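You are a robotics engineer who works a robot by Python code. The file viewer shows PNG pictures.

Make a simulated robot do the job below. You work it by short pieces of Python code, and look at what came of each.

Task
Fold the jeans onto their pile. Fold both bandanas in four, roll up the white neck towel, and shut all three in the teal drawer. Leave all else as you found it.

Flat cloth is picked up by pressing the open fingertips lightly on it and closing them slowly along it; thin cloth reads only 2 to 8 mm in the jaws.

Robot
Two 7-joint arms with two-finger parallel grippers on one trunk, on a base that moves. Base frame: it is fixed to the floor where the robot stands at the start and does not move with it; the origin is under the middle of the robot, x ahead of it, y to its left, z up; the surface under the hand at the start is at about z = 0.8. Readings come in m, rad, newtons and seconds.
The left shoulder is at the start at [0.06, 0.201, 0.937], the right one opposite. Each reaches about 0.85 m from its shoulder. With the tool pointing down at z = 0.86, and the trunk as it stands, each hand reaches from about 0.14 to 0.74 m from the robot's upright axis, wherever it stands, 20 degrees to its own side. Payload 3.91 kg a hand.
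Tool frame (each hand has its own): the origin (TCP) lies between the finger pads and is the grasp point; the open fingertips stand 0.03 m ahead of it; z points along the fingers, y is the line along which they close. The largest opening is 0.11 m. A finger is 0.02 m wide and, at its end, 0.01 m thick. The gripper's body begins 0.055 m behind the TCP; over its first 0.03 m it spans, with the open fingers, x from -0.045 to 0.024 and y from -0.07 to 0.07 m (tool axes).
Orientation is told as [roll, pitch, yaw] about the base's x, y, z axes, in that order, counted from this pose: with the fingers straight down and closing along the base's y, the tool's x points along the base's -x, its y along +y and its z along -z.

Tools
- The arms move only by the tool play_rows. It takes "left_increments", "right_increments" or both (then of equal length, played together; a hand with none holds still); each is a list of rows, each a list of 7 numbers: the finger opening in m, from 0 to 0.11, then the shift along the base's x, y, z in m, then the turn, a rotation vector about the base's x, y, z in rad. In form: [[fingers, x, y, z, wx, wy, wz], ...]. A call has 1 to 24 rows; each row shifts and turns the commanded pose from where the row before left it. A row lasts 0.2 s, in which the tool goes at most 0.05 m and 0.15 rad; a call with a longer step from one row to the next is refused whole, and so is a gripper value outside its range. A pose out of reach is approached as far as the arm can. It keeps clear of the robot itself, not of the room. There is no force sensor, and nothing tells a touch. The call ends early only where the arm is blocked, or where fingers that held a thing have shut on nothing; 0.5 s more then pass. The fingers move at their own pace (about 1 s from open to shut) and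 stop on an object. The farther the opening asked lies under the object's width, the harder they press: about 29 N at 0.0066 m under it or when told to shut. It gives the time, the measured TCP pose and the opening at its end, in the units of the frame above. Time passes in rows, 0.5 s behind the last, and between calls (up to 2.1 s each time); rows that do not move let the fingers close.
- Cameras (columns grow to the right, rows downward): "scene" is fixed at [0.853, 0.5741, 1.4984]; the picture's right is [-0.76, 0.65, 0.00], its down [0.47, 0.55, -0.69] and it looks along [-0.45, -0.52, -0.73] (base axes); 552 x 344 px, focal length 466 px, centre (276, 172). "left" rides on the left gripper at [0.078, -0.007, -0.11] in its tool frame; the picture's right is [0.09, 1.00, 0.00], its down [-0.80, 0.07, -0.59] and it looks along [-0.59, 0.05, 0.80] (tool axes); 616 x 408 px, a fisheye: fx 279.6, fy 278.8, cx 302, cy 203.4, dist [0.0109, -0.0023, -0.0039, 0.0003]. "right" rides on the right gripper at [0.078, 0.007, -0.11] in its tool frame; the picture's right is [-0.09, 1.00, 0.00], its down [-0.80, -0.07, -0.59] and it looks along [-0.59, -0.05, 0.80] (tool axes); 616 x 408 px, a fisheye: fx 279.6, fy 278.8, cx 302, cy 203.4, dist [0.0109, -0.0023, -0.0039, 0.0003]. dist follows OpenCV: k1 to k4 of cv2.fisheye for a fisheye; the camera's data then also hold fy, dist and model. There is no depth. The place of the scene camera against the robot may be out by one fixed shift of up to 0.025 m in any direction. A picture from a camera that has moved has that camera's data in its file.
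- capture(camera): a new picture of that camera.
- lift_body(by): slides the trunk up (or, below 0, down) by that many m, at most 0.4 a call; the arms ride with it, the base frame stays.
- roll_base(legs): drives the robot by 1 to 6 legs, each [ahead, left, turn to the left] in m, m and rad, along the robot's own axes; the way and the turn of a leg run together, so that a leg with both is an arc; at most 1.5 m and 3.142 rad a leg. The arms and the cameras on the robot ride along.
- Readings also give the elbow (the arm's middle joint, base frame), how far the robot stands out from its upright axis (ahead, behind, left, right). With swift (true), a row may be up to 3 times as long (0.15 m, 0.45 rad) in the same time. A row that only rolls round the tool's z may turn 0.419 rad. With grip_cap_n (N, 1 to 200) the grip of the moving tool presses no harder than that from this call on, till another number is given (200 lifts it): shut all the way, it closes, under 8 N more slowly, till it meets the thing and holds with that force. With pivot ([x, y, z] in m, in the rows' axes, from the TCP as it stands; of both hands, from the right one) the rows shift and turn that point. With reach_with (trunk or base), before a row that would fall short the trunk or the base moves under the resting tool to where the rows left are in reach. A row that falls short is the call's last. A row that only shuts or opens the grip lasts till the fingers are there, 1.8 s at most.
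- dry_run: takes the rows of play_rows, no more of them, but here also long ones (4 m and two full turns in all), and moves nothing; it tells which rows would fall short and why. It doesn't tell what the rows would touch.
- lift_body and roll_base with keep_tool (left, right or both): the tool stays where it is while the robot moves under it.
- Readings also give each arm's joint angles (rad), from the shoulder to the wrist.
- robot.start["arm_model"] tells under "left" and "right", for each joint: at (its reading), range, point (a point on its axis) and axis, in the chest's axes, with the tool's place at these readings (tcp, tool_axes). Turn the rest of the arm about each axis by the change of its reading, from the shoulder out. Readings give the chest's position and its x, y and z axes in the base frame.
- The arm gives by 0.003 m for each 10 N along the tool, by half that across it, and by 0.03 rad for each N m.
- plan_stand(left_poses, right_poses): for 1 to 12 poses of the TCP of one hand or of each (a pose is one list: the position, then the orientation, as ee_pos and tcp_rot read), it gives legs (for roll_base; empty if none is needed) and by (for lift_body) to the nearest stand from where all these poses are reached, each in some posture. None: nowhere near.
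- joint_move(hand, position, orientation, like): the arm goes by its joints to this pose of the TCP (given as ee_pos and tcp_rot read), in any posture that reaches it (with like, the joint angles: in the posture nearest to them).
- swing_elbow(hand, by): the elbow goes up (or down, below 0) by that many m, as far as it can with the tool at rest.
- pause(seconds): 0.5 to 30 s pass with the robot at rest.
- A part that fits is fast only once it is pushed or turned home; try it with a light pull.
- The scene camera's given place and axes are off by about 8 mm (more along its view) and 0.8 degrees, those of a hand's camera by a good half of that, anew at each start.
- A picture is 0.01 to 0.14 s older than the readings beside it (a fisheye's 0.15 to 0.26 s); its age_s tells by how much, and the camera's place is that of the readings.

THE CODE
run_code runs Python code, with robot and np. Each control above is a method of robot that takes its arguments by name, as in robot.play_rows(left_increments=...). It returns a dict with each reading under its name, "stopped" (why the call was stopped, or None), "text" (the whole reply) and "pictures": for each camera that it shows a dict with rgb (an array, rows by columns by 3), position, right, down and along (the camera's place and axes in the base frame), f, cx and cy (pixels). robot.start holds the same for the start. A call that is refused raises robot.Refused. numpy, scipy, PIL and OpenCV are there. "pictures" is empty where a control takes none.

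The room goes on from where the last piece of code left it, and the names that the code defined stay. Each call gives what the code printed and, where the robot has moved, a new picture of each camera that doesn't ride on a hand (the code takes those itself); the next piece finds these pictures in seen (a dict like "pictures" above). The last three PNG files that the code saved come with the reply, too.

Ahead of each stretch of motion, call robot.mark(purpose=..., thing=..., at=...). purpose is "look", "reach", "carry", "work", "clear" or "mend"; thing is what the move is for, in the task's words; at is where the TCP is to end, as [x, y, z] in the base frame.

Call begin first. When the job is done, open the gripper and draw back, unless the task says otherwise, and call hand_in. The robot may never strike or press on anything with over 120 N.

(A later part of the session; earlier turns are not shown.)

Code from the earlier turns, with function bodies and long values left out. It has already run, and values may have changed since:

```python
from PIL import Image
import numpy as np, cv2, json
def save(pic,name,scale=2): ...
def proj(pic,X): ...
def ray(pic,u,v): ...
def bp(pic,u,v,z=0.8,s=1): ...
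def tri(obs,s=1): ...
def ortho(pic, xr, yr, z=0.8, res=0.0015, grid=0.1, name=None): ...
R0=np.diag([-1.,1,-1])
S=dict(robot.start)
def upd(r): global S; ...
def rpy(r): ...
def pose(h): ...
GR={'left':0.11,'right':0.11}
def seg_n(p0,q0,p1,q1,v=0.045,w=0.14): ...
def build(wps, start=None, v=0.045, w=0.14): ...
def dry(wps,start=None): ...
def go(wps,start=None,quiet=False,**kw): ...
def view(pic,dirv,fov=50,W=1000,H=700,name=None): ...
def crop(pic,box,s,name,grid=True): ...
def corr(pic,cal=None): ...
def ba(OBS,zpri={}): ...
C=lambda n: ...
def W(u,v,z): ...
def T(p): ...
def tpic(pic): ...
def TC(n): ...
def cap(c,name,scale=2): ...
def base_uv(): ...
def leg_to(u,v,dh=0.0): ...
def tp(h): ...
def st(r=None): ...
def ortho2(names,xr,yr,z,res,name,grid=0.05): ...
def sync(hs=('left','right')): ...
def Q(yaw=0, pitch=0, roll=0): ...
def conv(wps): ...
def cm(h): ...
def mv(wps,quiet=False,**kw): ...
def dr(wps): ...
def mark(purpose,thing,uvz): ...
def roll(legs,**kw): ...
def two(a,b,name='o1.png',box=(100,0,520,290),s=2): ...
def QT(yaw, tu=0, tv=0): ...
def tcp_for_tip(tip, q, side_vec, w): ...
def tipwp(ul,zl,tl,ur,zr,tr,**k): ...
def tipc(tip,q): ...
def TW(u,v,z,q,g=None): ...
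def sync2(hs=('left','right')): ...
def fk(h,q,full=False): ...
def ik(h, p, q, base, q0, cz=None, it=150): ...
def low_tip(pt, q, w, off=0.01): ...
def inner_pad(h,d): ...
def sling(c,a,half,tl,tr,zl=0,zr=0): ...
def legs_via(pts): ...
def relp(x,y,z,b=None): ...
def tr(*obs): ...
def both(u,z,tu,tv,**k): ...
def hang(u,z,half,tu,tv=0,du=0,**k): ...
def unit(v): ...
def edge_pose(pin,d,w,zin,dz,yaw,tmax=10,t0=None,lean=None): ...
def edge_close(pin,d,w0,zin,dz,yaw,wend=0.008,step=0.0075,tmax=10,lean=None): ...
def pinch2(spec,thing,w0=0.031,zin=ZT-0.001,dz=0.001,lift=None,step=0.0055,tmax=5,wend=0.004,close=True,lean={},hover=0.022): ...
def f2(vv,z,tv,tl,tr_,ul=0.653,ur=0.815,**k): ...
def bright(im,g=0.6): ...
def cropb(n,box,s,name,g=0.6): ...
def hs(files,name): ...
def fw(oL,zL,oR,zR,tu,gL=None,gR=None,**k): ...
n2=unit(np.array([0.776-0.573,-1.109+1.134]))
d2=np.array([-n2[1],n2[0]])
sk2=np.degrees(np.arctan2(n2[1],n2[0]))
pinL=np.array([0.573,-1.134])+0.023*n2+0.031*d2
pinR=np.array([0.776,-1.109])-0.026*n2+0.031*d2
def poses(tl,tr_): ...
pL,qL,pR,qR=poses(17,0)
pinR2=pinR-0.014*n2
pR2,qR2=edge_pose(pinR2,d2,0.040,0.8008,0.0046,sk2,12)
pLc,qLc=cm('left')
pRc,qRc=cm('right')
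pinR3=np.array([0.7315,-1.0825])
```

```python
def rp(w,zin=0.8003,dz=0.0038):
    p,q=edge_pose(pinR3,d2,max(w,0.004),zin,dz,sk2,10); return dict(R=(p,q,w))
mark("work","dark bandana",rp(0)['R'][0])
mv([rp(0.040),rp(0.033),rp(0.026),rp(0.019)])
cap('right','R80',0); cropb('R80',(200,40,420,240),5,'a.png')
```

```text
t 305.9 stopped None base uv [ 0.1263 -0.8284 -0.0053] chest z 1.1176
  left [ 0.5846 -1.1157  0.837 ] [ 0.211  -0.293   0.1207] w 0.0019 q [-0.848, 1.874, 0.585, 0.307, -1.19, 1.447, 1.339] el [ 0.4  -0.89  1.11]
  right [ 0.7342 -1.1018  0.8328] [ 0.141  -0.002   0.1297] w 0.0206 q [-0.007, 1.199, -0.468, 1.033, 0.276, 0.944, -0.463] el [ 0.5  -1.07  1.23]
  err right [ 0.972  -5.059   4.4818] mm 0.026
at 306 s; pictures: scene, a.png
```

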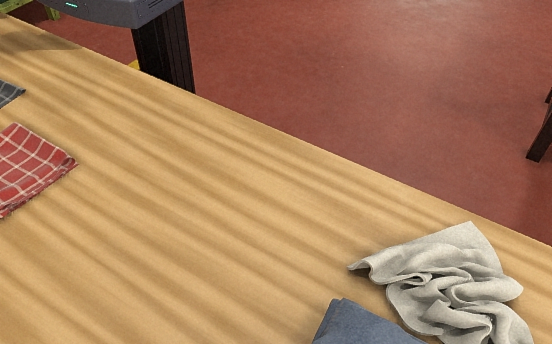

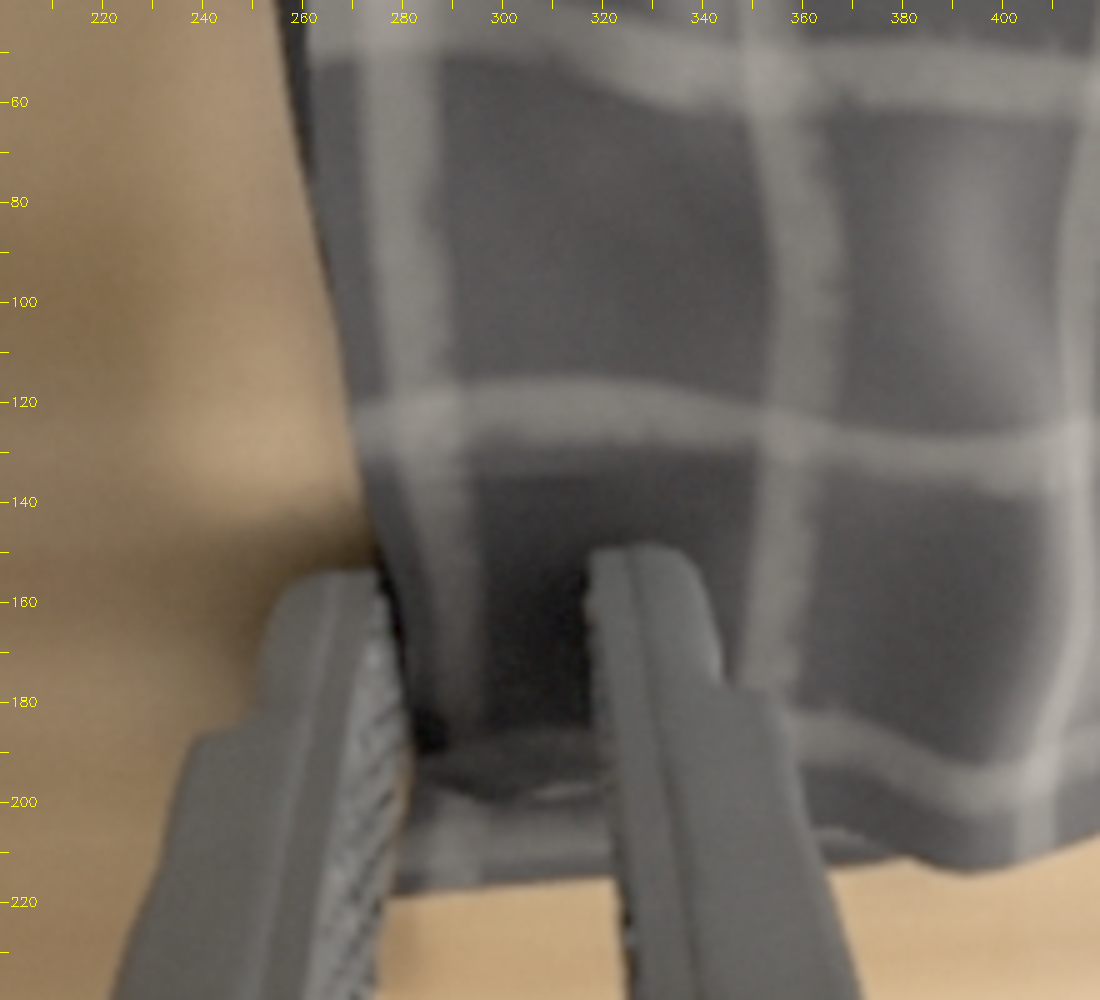

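```python
pinR3=np.array([0.7305,-1.0755])
def rp(w,zin=0.8001,dz=0.0026,up=0):
    p,q=edge_pose(pinR3,d2,max(w,0.004),zin,dz,sk2,9); return dict(R=(p+[0,0,up],q,w))
mark("mend","dark bandana",rp(0.038)['R'][0])
p,q=cm('right')
mv([dict(R=(p+[0,-0.007,0.014],),n=1),dict(rp(0.039,up=0.014),n=2),dict(rp(0.039),n=2)])
cap('right','R81',0); cropb('R81',(200,40,420,240),4,'a.png')
mark("work","dark bandana",rp(0)['R'][0])
mv([rp(0.033),rp(0.027),rp(0.021)])
cap('right','R82',0); cropb('R82',(200,40,420,240),4,'b.png')
```

```text
t 307.9 stopped None base uv [ 0.1262 -0.8283 -0.0053] chest z 1.1176
  left [ 0.5843 -1.1157  0.8368] [ 0.213  -0.293   0.1207] w 0.0019 q [-0.85, 1.876, 0.585, 0.304, -1.19, 1.449, 1.337] el [ 0.4  -0.89  1.1 ]
  right [ 0.7336 -1.0986  0.8314] [ 0.049  -0.002   0.1257] w 0.03 q [-0.073, 1.208, -0.517, 1.073, 0.232, 0.888, -0.396] el [ 0.5  -1.05  1.24]
  err right [ 0.5138 -1.9918  2.534 ] mm 0.012
t 309.3 stopped None base uv [ 0.1263 -0.8283 -0.0033] chest z 1.1176
  left [ 0.5848 -1.1155  0.8371] [ 0.211  -0.293   0.1207] w 0.0019 q [-0.848, 1.874, 0.585, 0.307, -1.19, 1.447, 1.339] el [ 0.4  -0.89  1.11]
  right [ 0.7327 -1.0919  0.8318] [ 0.082  -0.002   0.1247] w 0.0216 q [-0.063, 1.201, -0.496, 1.075, 0.246, 0.897, -0.405] el [ 0.5  -1.06  1.24]
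  err right [ 0.5909 -2.9068  2.9547] mm 0.022
at 309 s; pictures: scene, a.png, b.png
```

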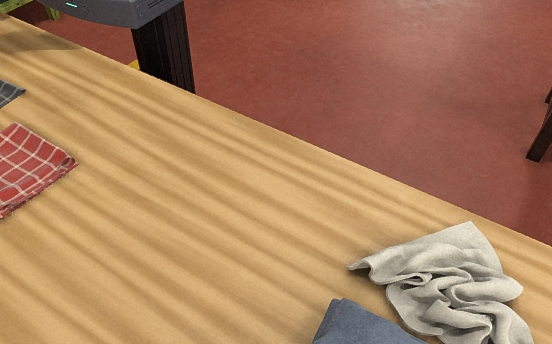

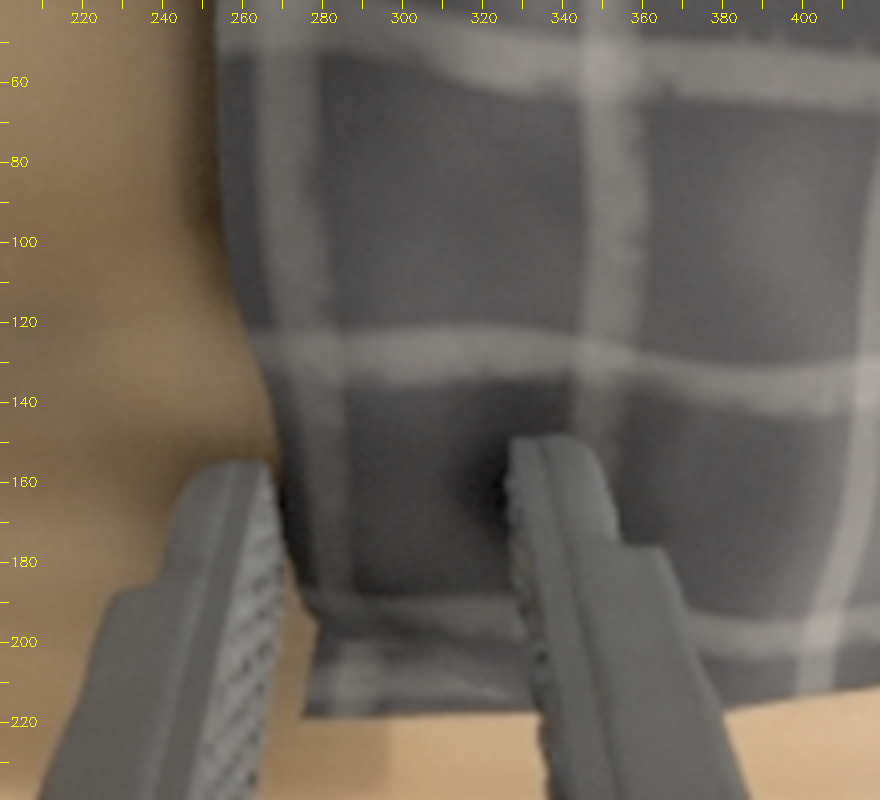

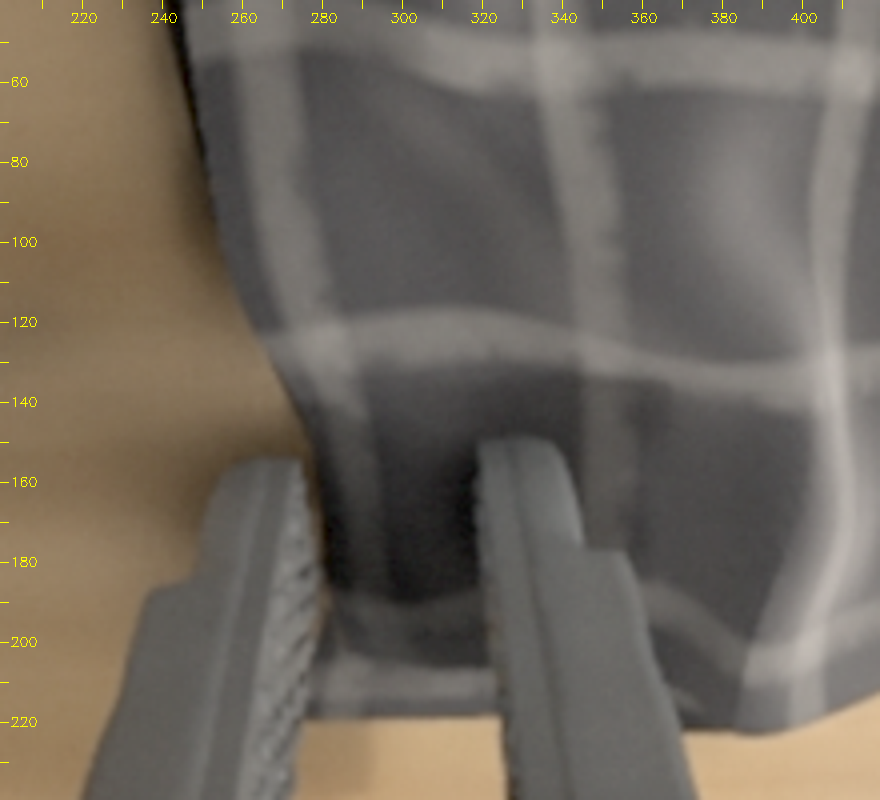

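```python
pinR3=np.array([0.7305,-1.0765])
def rp(w,zin=0.8001,dz=0.0017,up=0):
    p,q=edge_pose(pinR3,d2,max(w,0.004),zin,dz,sk2,6); return dict(R=(p+[0,0,up],q,w))
mv([rp(0.021),rp(0.015),rp(0.008),rp(0.0),dict(rp(0.0),n=3),dict(R=(rp(0)['R'][0]+[0,0.004,0.03],),L=(cm('left')[0]+[0,0.012,0.024],),n=3)])
cap('right','R83',2); cap('left','L83',2)
```

```text
t 312.0 stopped None base uv [ 0.1262 -0.8282 -0.0033] chest z 1.1176
  left [ 0.5846 -1.1035  0.8615] [ 0.211  -0.293   0.1207] w 0.0019 q [-0.796, 1.756, 0.569, 0.506, -1.19, 1.438, 1.412] el [ 0.42 -0.87  1.14]
  right [ 0.7312 -1.0764  0.8599] [ 0.1    -0.003   0.1277] w 0.0021 q [-0.103, 1.143, -0.49, 1.114, 0.241, 0.927, -0.386] el [ 0.49 -1.05  1.26]
  err right [0.0319 1.1628 0.1734] mm 0.008
  err left [-1.0154  0.0992 -1.7421] mm 0.004
at 312 s; pictures: scene, R83.png, L83.png
```

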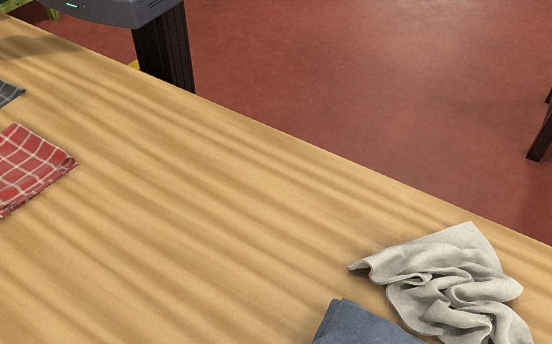

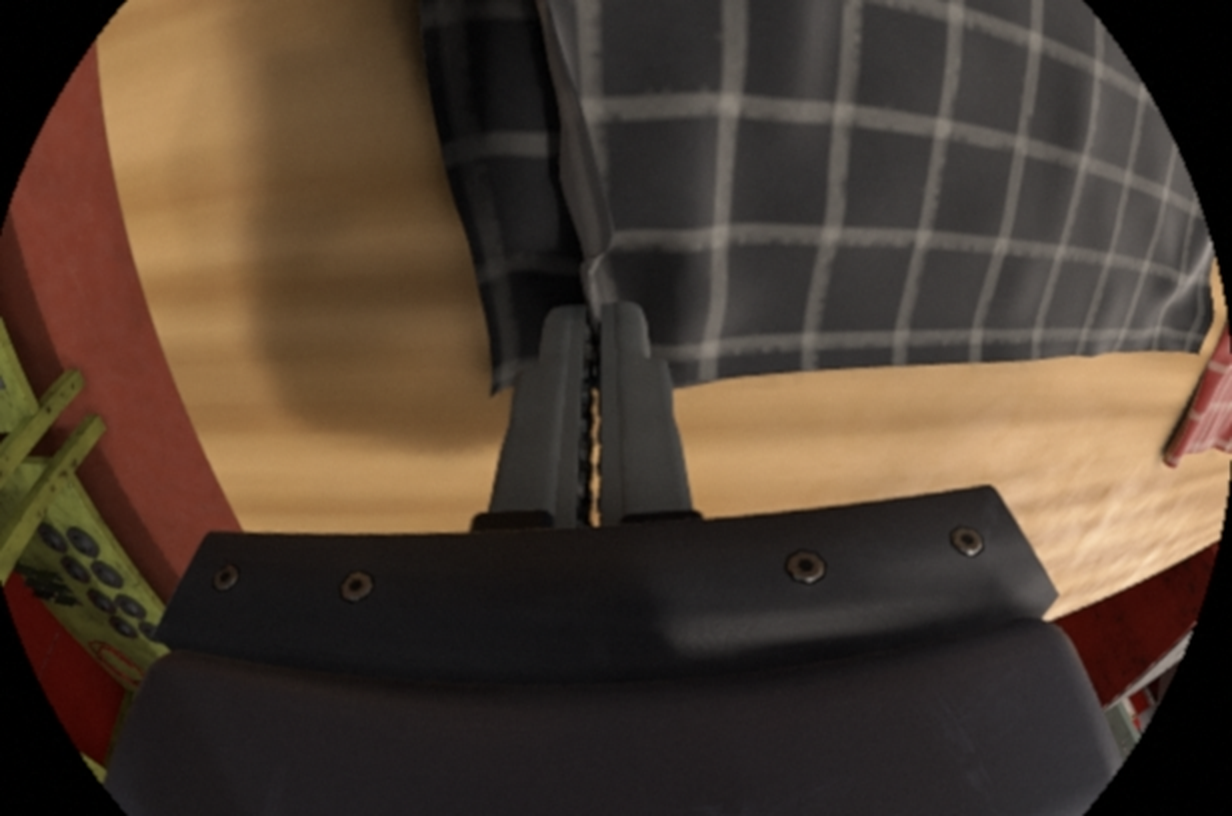

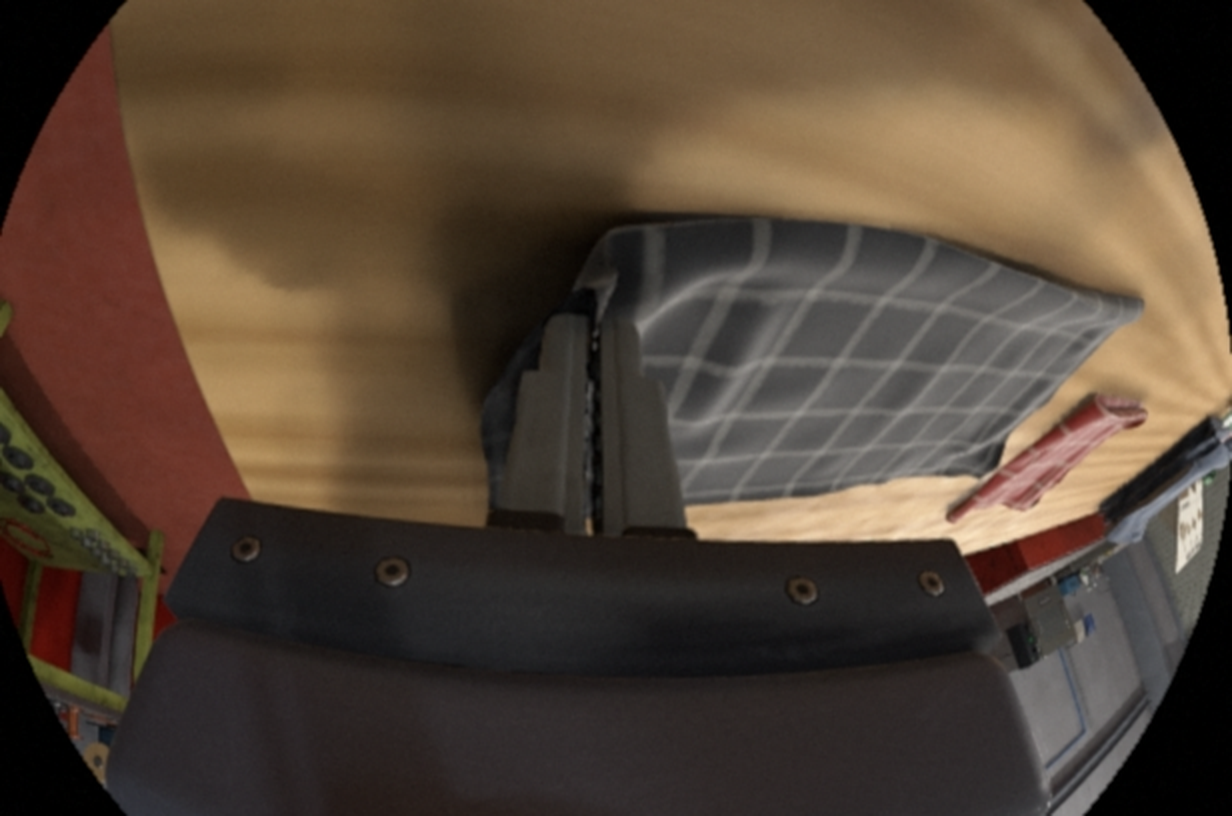

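```python
ortho(TC('R83'),(0.66,0.80),(-1.15,-1.02),0.8012,0.0002,0.01,'o.png'); im=np.asarray(Image.open('o.png')); Image.fromarray(bright(im,0.6)).save('o.png')
print(tp('right'))
```

```text
(array([ 0.7312, -1.0764,  0.8599]), array([ 0.1   , -0.003 ,  0.1277]))
at 312 s; pictures: o.png
```

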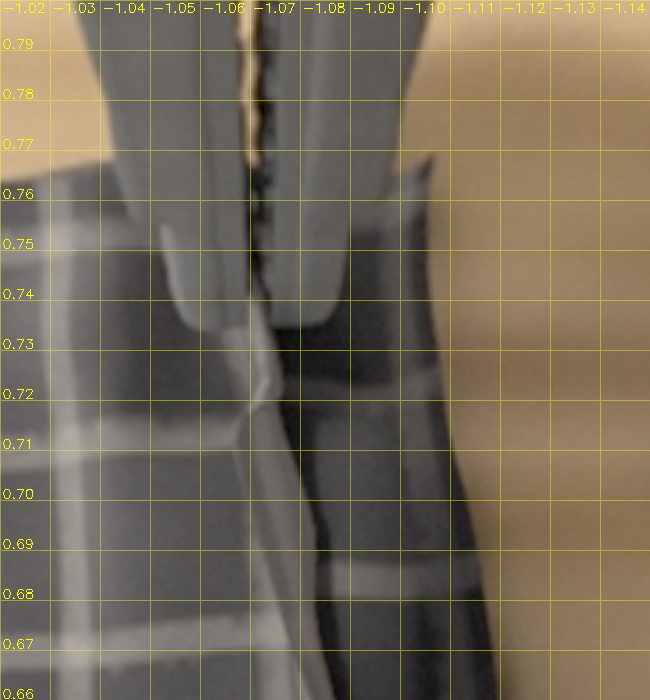

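```python
pinR3=np.array([0.7335,-1.0675])
def rp(w,zin=0.7998,dz=0.0012,up=0,tmax=6):
    p,q=edge_pose(pinR3,d2,max(w,0.004),zin,dz,sk2,tmax); return dict(R=(p+[0,0,up],q,w))
q=cm('right')[1]
mark("mend","dark bandana",rp(0.03)['R'][0])
mv([dict(R=TW(0.736,-1.092,0.8032,q),L=(cm('left')[0]+[0,-0.008,-0.020],),n=3),dict(rp(0.031,0.8050,0.0029),n=3,ramp=True),dict(rp(0.031,0.8050,0.0029),n=1)])
cap('right','R84',0); cropb('R84',(200,40,420,240),5,'a.png')
```

```text
t 313.5 stopped None base uv [ 0.1262 -0.8282 -0.0033] chest z 1.1179
  left [ 0.585  -1.1112  0.8414] [ 0.211  -0.293   0.1207] w 0.0019 q [-0.831, 1.84, 0.567, 0.375, -1.182, 1.436, 1.367] el [ 0.41 -0.89  1.12]
  right [ 0.7355 -1.0842  0.8337] [0.082  0.     0.1267] w 0.0313 q [-0.084, 1.211, -0.517, 1.066, 0.271, 0.908, -0.405] el [ 0.5  -1.05  1.24]
  err right [-0.2288  1.0621  0.0874] mm 0.004
  err left [-0.6946  0.3806 -1.8421] mm 0.004
at 313 s; pictures: scene, a.png
```

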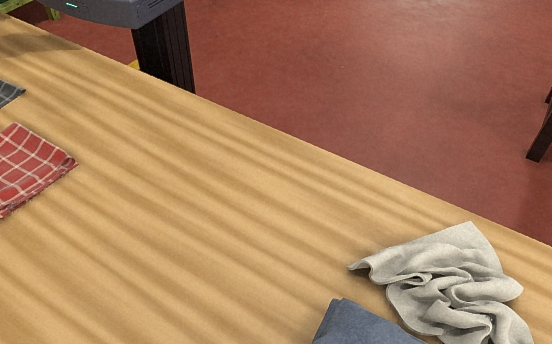

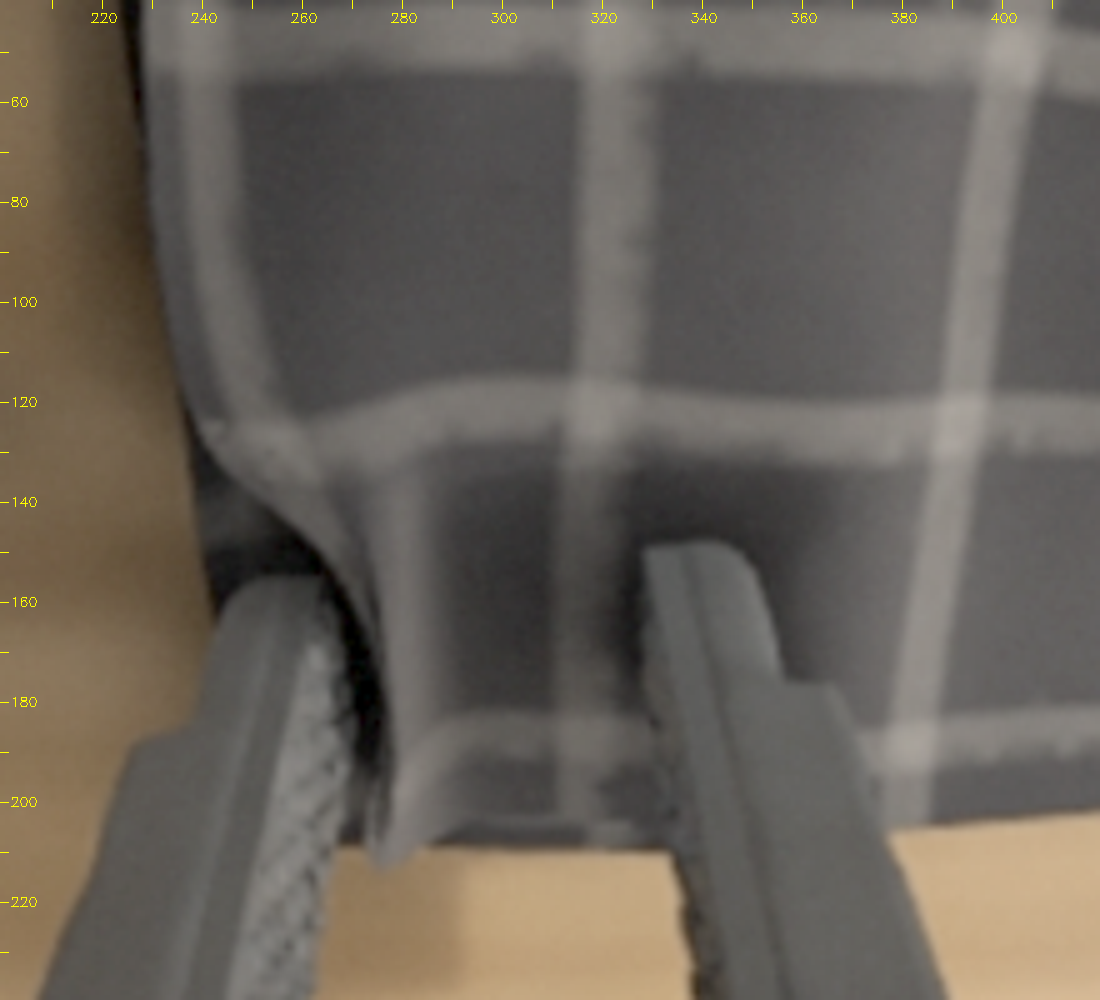

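```python
mark("work","dark bandana",rp(0)['R'][0])
mv([dict(rp(0.031,0.7996,0.0011),n=2),rp(0.025,0.7996),rp(0.019,0.7996),rp(0.013,0.7996),rp(0.007,0.7996),rp(0.0,0.7996),dict(rp(0.0,0.7996),n=3)])
mv([dict(R=(rp(0)['R'][0]+[0,0.004,0.03],),L=(cm('left')[0]+[0,0.010,0.022],),n=2)])
cap('right','R85',2)
```

```text
t 315.5 stopped None base uv [ 0.1262 -0.8282 -0.0033] chest z 1.1179
  left [ 0.5847 -1.1113  0.8414] [ 0.211  -0.293   0.1207] w 0.0019 q [-0.831, 1.841, 0.567, 0.374, -1.182, 1.436, 1.365] el [ 0.41 -0.89  1.12]
  right [ 0.7349 -1.0724  0.8324] [ 0.096  -0.002   0.1277] w 0.0021 q [-0.093, 1.215, -0.503, 1.072, 0.274, 0.902, -0.394] el [ 0.5  -1.04  1.24]
  err right [0.7307 0.1825 3.1734] mm 0.01
t 316.5 stopped None base uv [ 0.1262 -0.8282 -0.0033] chest z 1.1166
  left [ 0.5852 -1.101   0.8635] [ 0.211  -0.293   0.1207] w 0.0019 q [-0.778, 1.747, 0.607, 0.529, -1.232, 1.447, 1.424] el [ 0.42 -0.87  1.14]
  right [ 0.7339 -1.0677  0.8596] [0.103  0.002  0.1277] w 0.0021 q [-0.124, 1.157, -0.508, 1.1, 0.264, 0.942, -0.38] el [ 0.49 -1.04  1.26]
  err right [-0.2143  0.8384  0.1734] mm 0.006
  err left [-0.4908  0.5618 -1.7421] mm 0.004
at 317 s; pictures: scene, R85.png
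```

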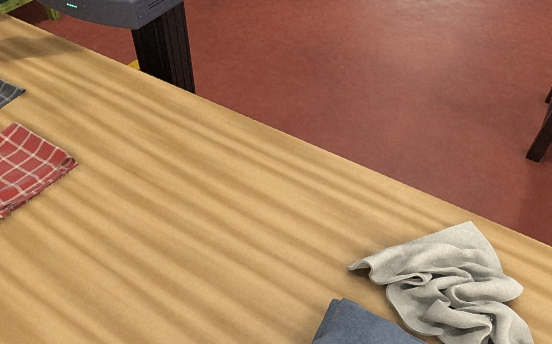

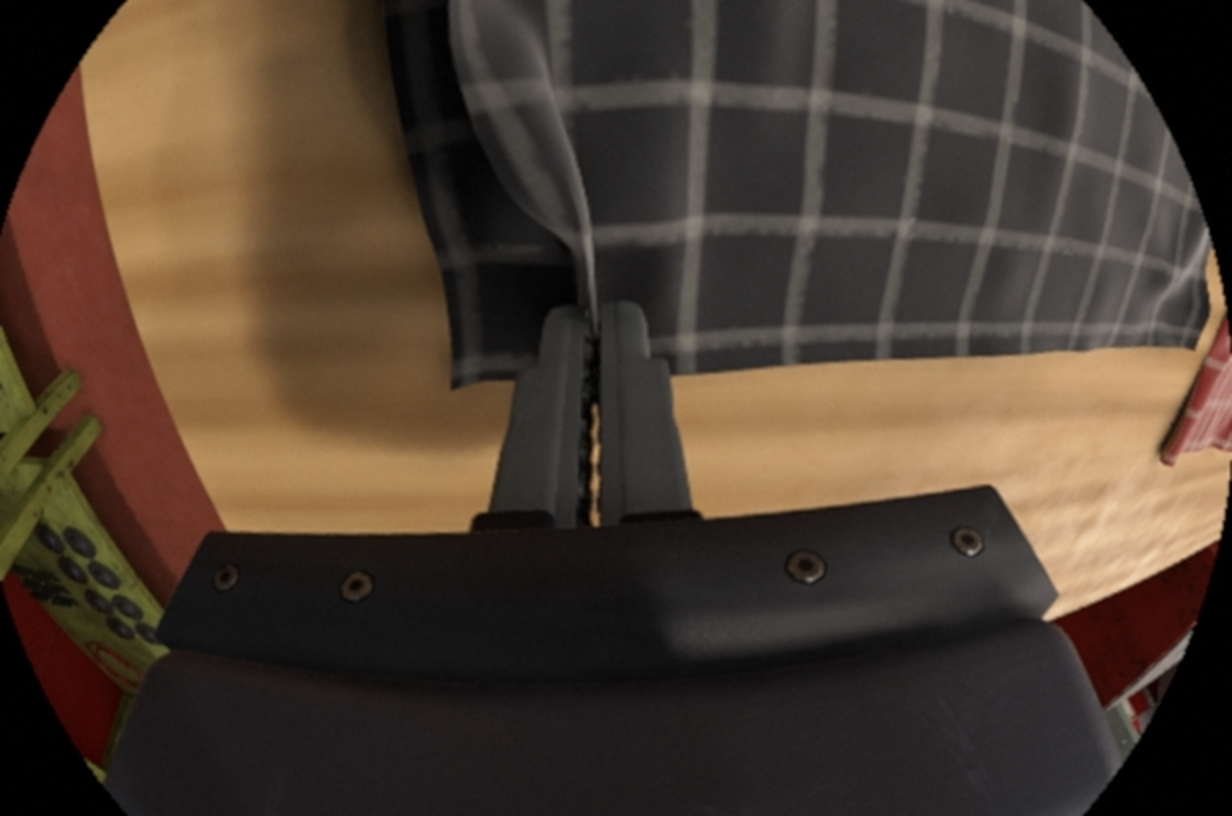

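```python
print([T(bp(C('R85'),px/2,py/2,0.8012)).round(4) for px,py in ((452,389),(449,300),(438,255))])
pinR3=np.array([0.7335,-1.0685])
def rq(w,zin=0.7985,eff=0.0023,up=0,tmax=9):
    ww=max(w,0.004); t=min(tmax,np.degrees(np.arcsin(eff/(ww+0.01))))
    p,q=edge_pose(pinR3,d2,ww,zin,0,sk2,t0=t); return dict(R=(p+[0,0,up],q,w))
q=cm('right')[1]
mark("mend","dark bandana",rq(0.045)['R'][0])
mv([dict(R=TW(0.7335,-1.069,0.8085,q),L=(cm('left')[0]+[0,-0.010,-0.022],),n=2),dict(rq(0.046,0.8075),n=4,ramp=True),dict(rq(0.046,0.8075),n=1)])
cap('right','R86',0); cropb('R86',(200,40,420,240),5,'a.png')
```

```text
[array([ 0.768 , -1.1108,  0.8012]), array([ 0.7345, -1.1083,  0.8012]), array([ 0.7193, -1.1105,  0.8012])]
t 318.2 stopped None base uv [ 0.1262 -0.8282 -0.0033] chest z 1.1166
  left [ 0.585  -1.1113  0.8418] [ 0.211  -0.293   0.1207] w 0.0019 q [-0.824, 1.84, 0.606, 0.38, -1.222, 1.445, 1.37] el [ 0.41 -0.88  1.11]
  right [ 0.7367 -1.0915  0.8369] [ 0.04   -0.002   0.1297] w 0.0458 q [-0.098, 1.204, -0.532, 1.073, 0.236, 0.895, -0.382] el [ 0.5  -1.04  1.24]
  err right [0.2132 1.0127 0.37  ] mm 0.007
  err left [-0.6323  0.2536 -1.4421] mm 0.004
at 318 s; pictures: scene, a.png
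```

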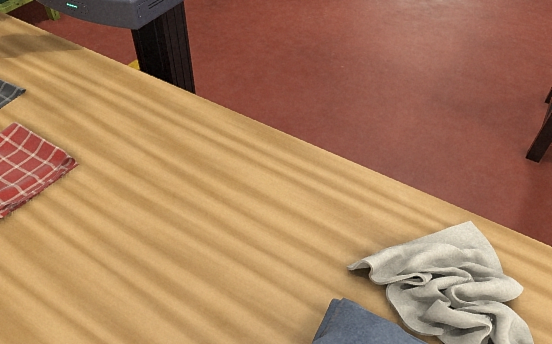

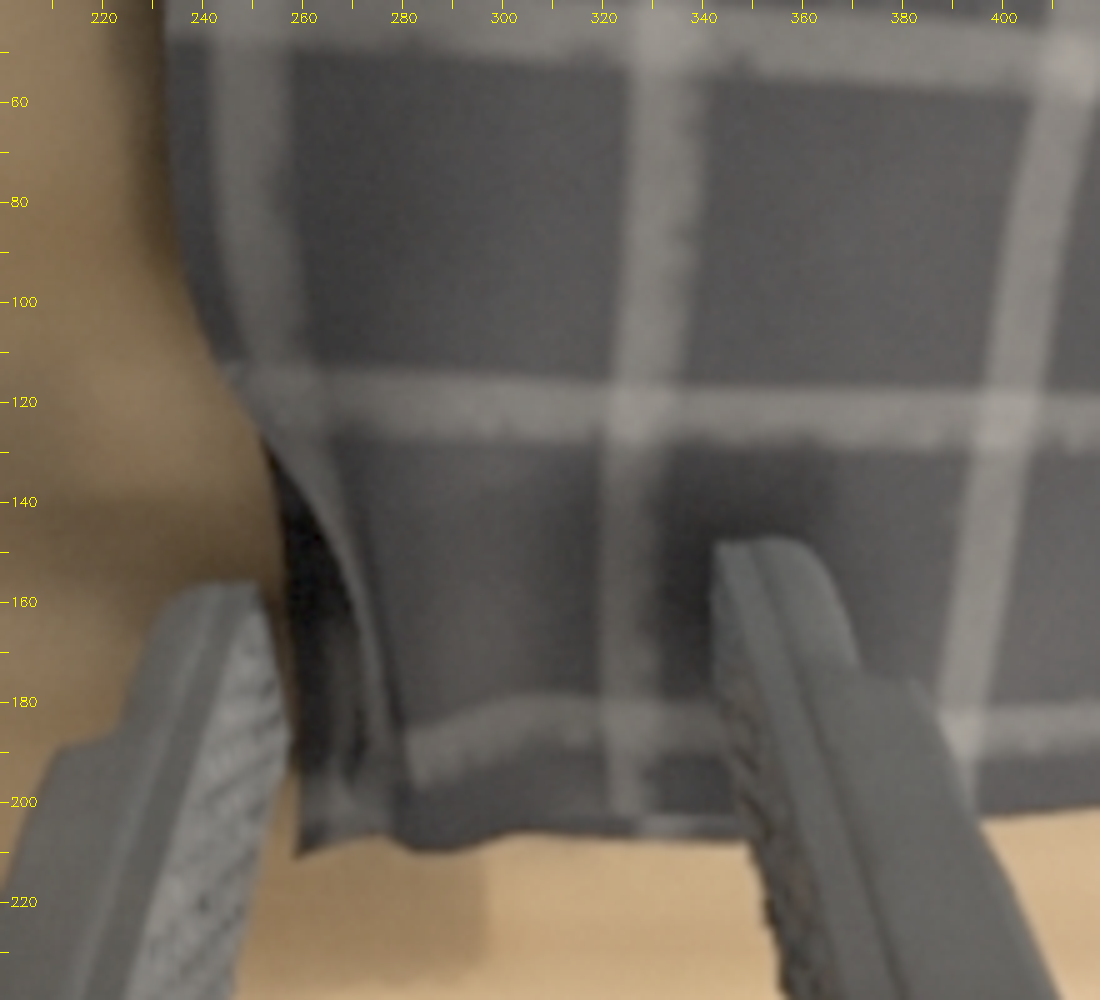

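```python
mark("work","dark bandana",rq(0)['R'][0])
mv([dict(rq(0.046),n=2),rq(0.040),rq(0.034),rq(0.028)])
cap('right','R87',0); cropb('R87',(200,40,420,240),5,'a.png')
def tips(h):
    p,q=pose(h); M=q.as_matrix()@R0; w=S[h]['opening'] if h in S and isinstance(S[h],dict) and 'opening' in S[h] else GR[h]
    return [[T(p+0.03*M[:,2]+s*(w/2+k)*M[:,1]).round(4) for k in (0,0.01)] for s in (-1,1)]
print(tips('right'))
```

```text
t 319.6 stopped None base uv [ 0.1262 -0.8282 -0.0033] chest z 1.1166
  left [ 0.5849 -1.1115  0.8412] [ 0.211  -0.293   0.1207] w 0.0019 q [-0.826, 1.845, 0.606, 0.37, -1.222, 1.445, 1.365] el [ 0.41 -0.89  1.11]
  right [ 0.7369 -1.0845  0.8318] [ 0.049  -0.005   0.1247] w 0.0265 q [-0.098, 1.216, -0.522, 1.07, 0.241, 0.888, -0.374] el [ 0.5  -1.04  1.24]
  err right [ 1.5171 -0.36    4.2024] mm 0.013
[[array([ 0.7387, -1.0969,  0.8012]), array([ 0.7399, -1.1068,  0.8007])], [array([ 0.7352, -1.0692,  0.8025]), array([ 0.7339, -1.0593,  0.803 ])]]
at 320 s; pictures: scene, a.png
```

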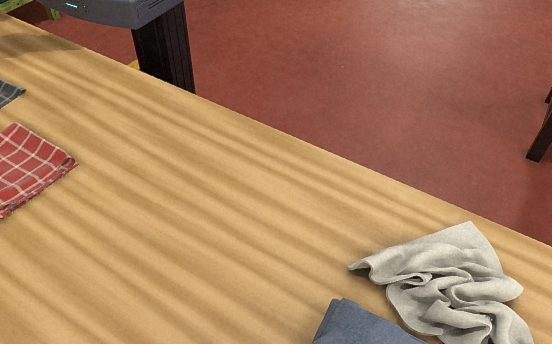

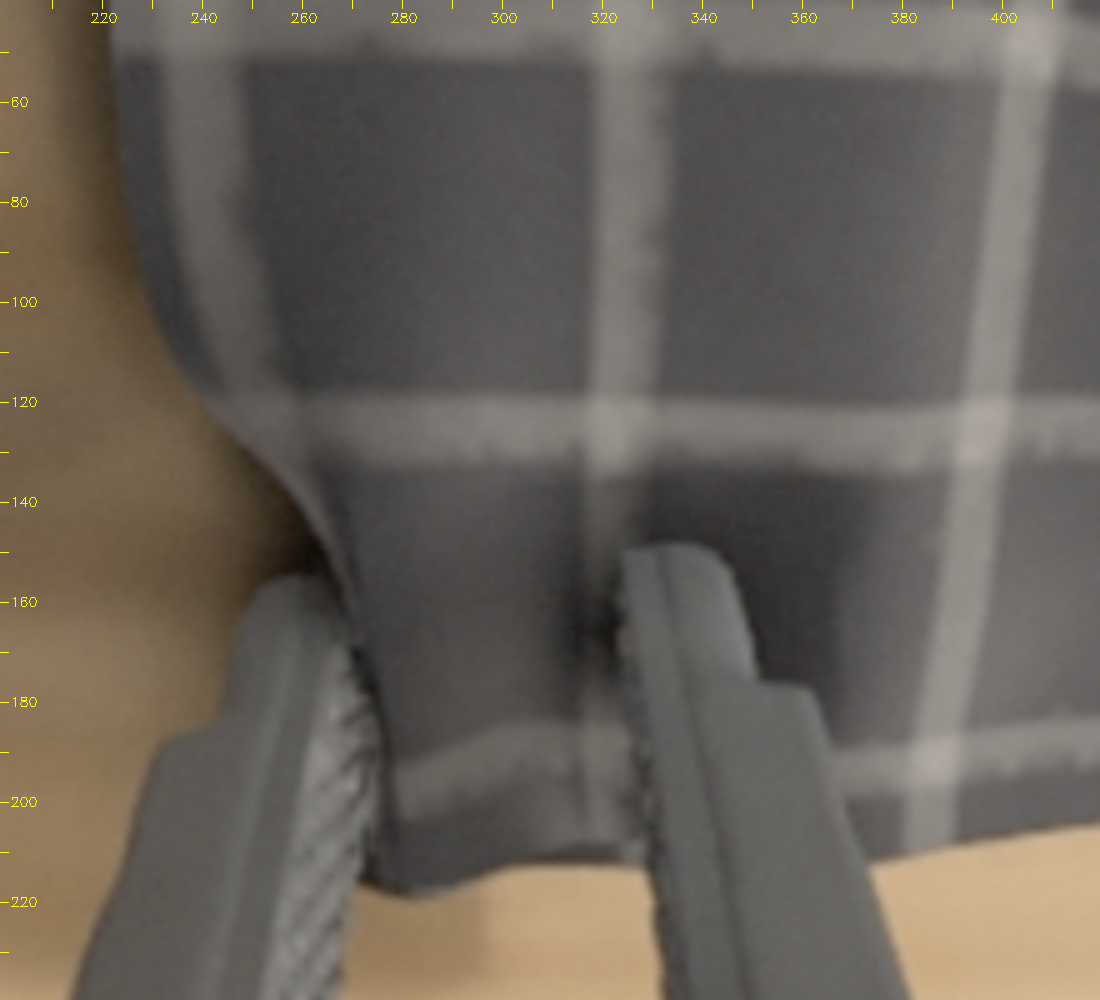

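```python
mv([rq(0.021,0.7988,0.0026),rq(0.014,0.799,0.0026),rq(0.007,0.7992,0.0026,tmax=11),rq(0.0,0.7995,0.0026,tmax=12),dict(rq(0.0,0.7995,0.0026,tmax=12),n=3)])
print(tips('right'))
mv([dict(R=(cm('right')[0]+[0,0.004,0.03],),L=(cm('left')[0]+[0,0.010,0.022],),n=2)])
cap('right','R88',2)
```

```text
t 321.4 stopped None base uv [ 0.1263 -0.8283 -0.0033] chest z 1.1166
  left [ 0.5853 -1.1118  0.8413] [ 0.211  -0.293   0.1207] w 0.0019 q [-0.824, 1.841, 0.606, 0.374, -1.222, 1.445, 1.367] el [ 0.41 -0.88  1.11]
  right [ 0.7359 -1.0799  0.8322] [ 0.169  -0.005   0.1297] w 0.0073 q [-0.024, 1.203, -0.443, 1.042, 0.284, 0.942, -0.443] el [ 0.5  -1.07  1.23]
  err right [ 1.454  -3.958   3.5933] mm 0.02
[[array([ 0.7354, -1.0749,  0.8026]), array([ 0.7367, -1.0847,  0.8009])], [array([ 0.7354, -1.0749,  0.8026]), array([ 0.7341, -1.0651,  0.8043])]]
t 322.6 stopped None base uv [ 0.1262 -0.8282 -0.0033] chest z 1.1166
  left [ 0.5852 -1.1009  0.8635] [ 0.211  -0.293   0.1207] w 0.0019 q [-0.782, 1.745, 0.595, 0.531, -1.218, 1.443, 1.422] el [ 0.42 -0.87  1.14]
  right [ 0.7346 -1.0714  0.8584] [ 0.19   -0.004   0.1297] w 0.0025 q [-0.049, 1.148, -0.438, 1.07, 0.283, 0.977, -0.433] el [ 0.49 -1.07  1.25]
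  err right [ 0.1593  0.6219 -0.2067] mm 0.009
  err left [-0.4584  0.6565 -1.7421] mm 0.004
at 323 s; pictures: scene, R88.png
```

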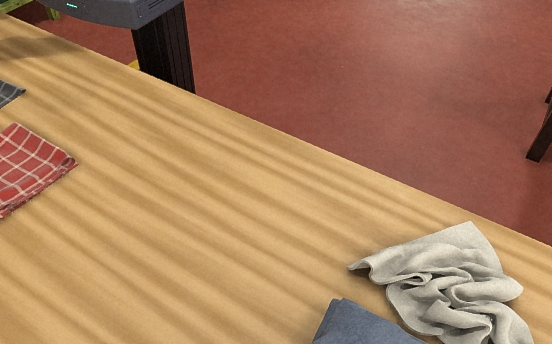

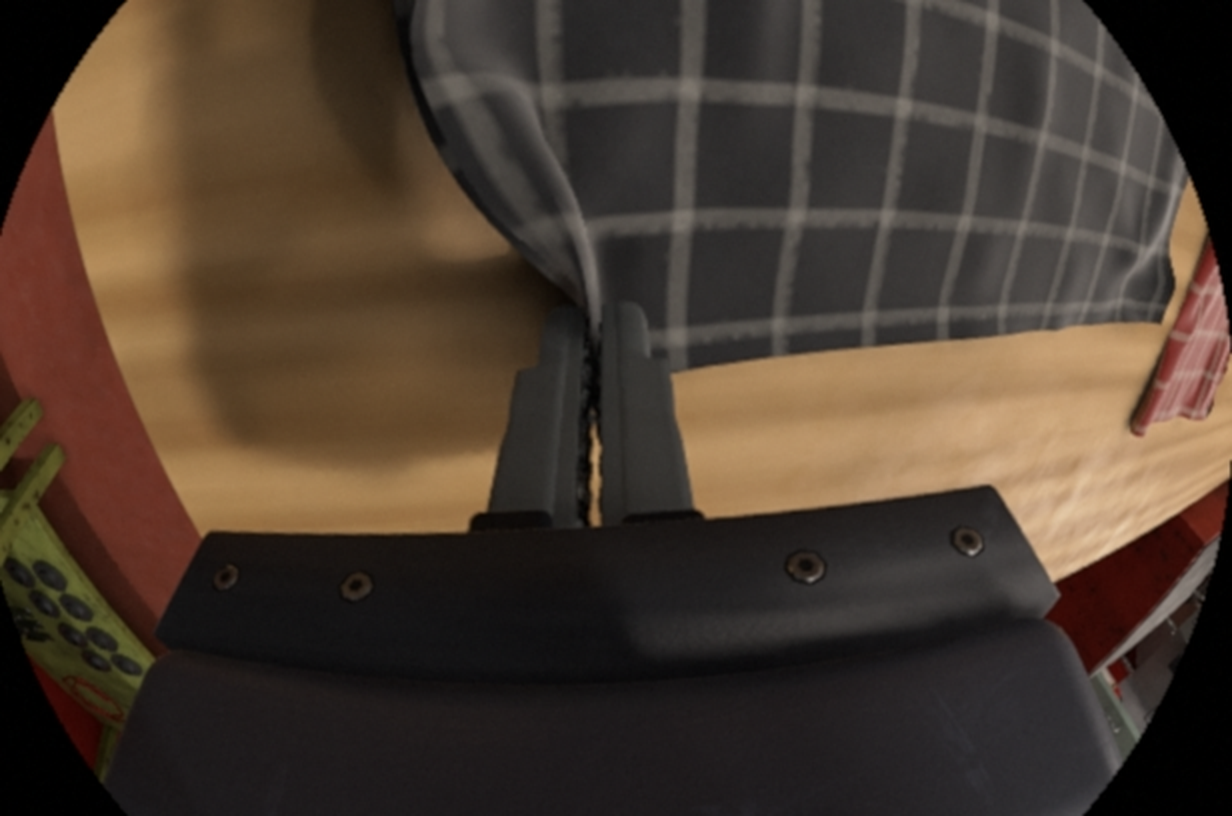

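```python
def g2(a,b,z,tv,tl,tr_,yaw=5,g=None,**k): return dict(L=TW(a[0],a[1],z,QT(yaw,tl,tv),g),R=TW(b[0],b[1],z,QT(yaw,tr_,tv),g),**k)
mark("work","dark bandana",(0.63,-0.73,0.845))
wps=[g2((0.584,-1.045),(0.729,-1.028),0.888,5,18,2,6)]
if dr(wps):
    mv(wps)
    roll([leg_to(0.10,-0.595)])
    cap('left','L89',2); cap('right','R89',2)
```

```text
every row is in reach
t 324.1 stopped None base uv [ 0.1262 -0.8282 -0.0033] chest z 1.1183
  left [ 0.5738 -1.0465  0.9147] [ 0.063  -0.319   0.0927] w 0.0019 q [-0.574, 1.407, 0.613, 1.169, -1.299, 1.236, 1.651] el [ 0.47 -0.78  1.23]
  right [ 0.7287 -1.0285  0.9177] [ 0.08   -0.045   0.1087] w 0.0025 q [-0.258, 1.037, -0.52, 1.215, 0.222, 0.92, -0.269] el [ 0.47 -1.02  1.31]
  err right [ 0.7851  2.1503 -0.1676] mm 0.007
  err left [-0.9684  1.0573 -1.7194] mm 0.007
t 326.5 stopped None base uv [ 0.1011 -0.6062  0.0027] chest z 1.1183
  left [ 0.5482 -0.819   0.9141] [ 0.059  -0.321   0.0997] w 0.0019 q [-0.574, 1.407, 0.613, 1.173, -1.302, 1.23, 1.656] el [ 0.44 -0.55  1.23]
  right [ 0.7035 -0.7996  0.9177] [ 0.08   -0.045   0.1137] w 0.0025 q [-0.258, 1.037, -0.52, 1.215, 0.222, 0.92, -0.269] el [ 0.44 -0.79  1.31]
at 327 s; pictures: scene, L89.png, R89.png
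```

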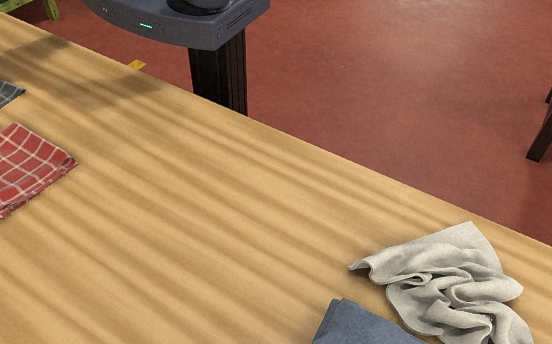

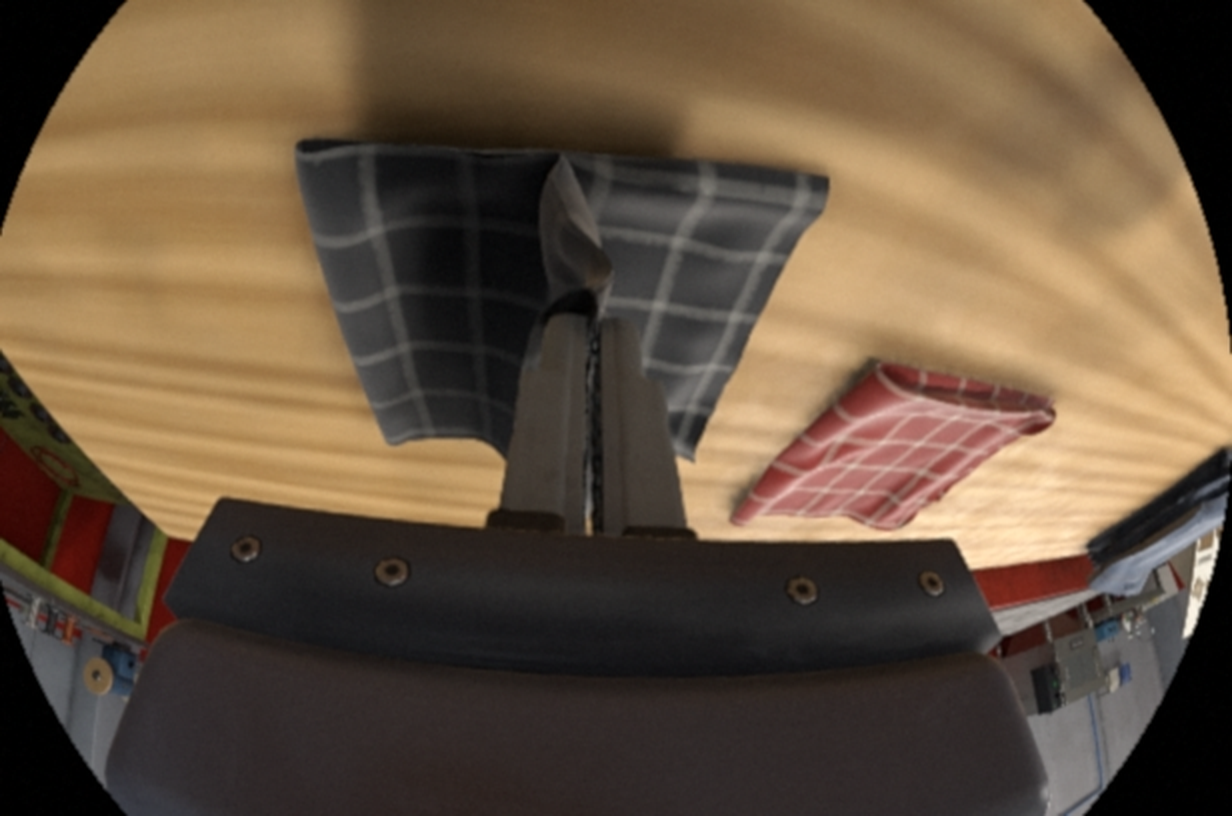

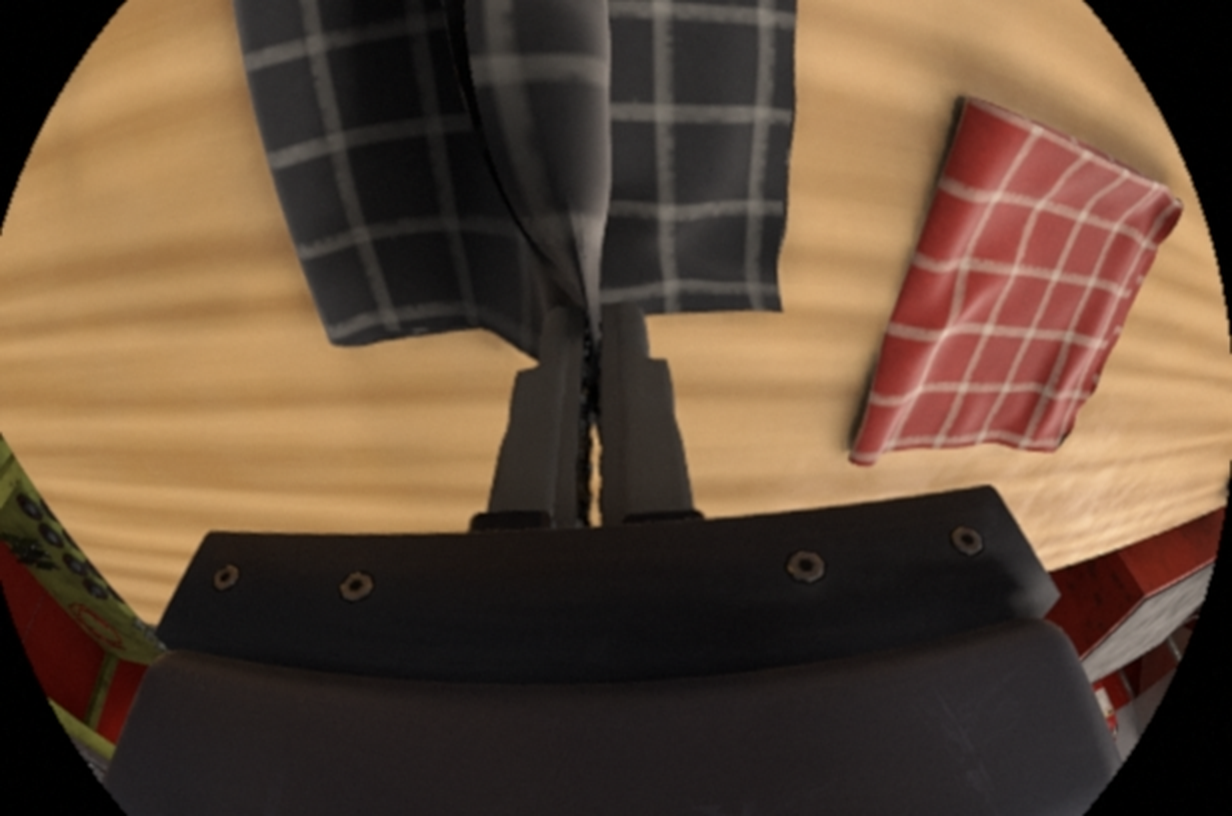

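```python
a=T(bp(C('L89'),829/2,180/2,0.803)); b=T(bp(C('R89'),781/2,310/2,0.803)); print(a,b, T(bp(C('L89'),297/2,145/2,0.803)),T(bp(C('R89'),332/2,345/2,0.803)))
wps=[g2((0.553,-0.775),(0.700,-0.775),0.852,-24,27,13,4,v=0.03),g2((0.553,-0.752),(0.699,-0.752),0.820,-40,29,16,4,v=0.025)]
if dr(wps):
    mv(wps); cap('left','L90',2); cap('right','R90',2)
```

```text
[ 0.5322 -0.7217  0.803 ] [ 0.7428 -0.7041  0.803 ] [ 0.5503 -0.928   0.803 ] [ 0.7553 -0.9117  0.803 ]
every row is in reach
t 329.0 stopped None base uv [ 0.101  -0.6061  0.0027] chest z 1.1186
  left [ 0.5387 -0.7314  0.8384] [-0.778  -0.417   0.2447] w 0.0019 q [0.166, 1.484, 0.686, 1.895, -2.798, 0.682, 2.555] el [ 0.49 -0.34  1.13]
  right [ 0.6921 -0.732   0.8412] [-0.731  -0.209   0.1577] w 0.0025 q [-0.815, 1.644, -1.007, 1.215, 0.014, 0.773, 0.478] el [ 0.39 -0.57  1.18]
  err right [ 0.6719  1.0082 -0.7116] mm 0.008
  err left [-0.9379  2.1224 -1.1207] mm 0.006
at 329 s; pictures: scene, L90.png, R90.png
```

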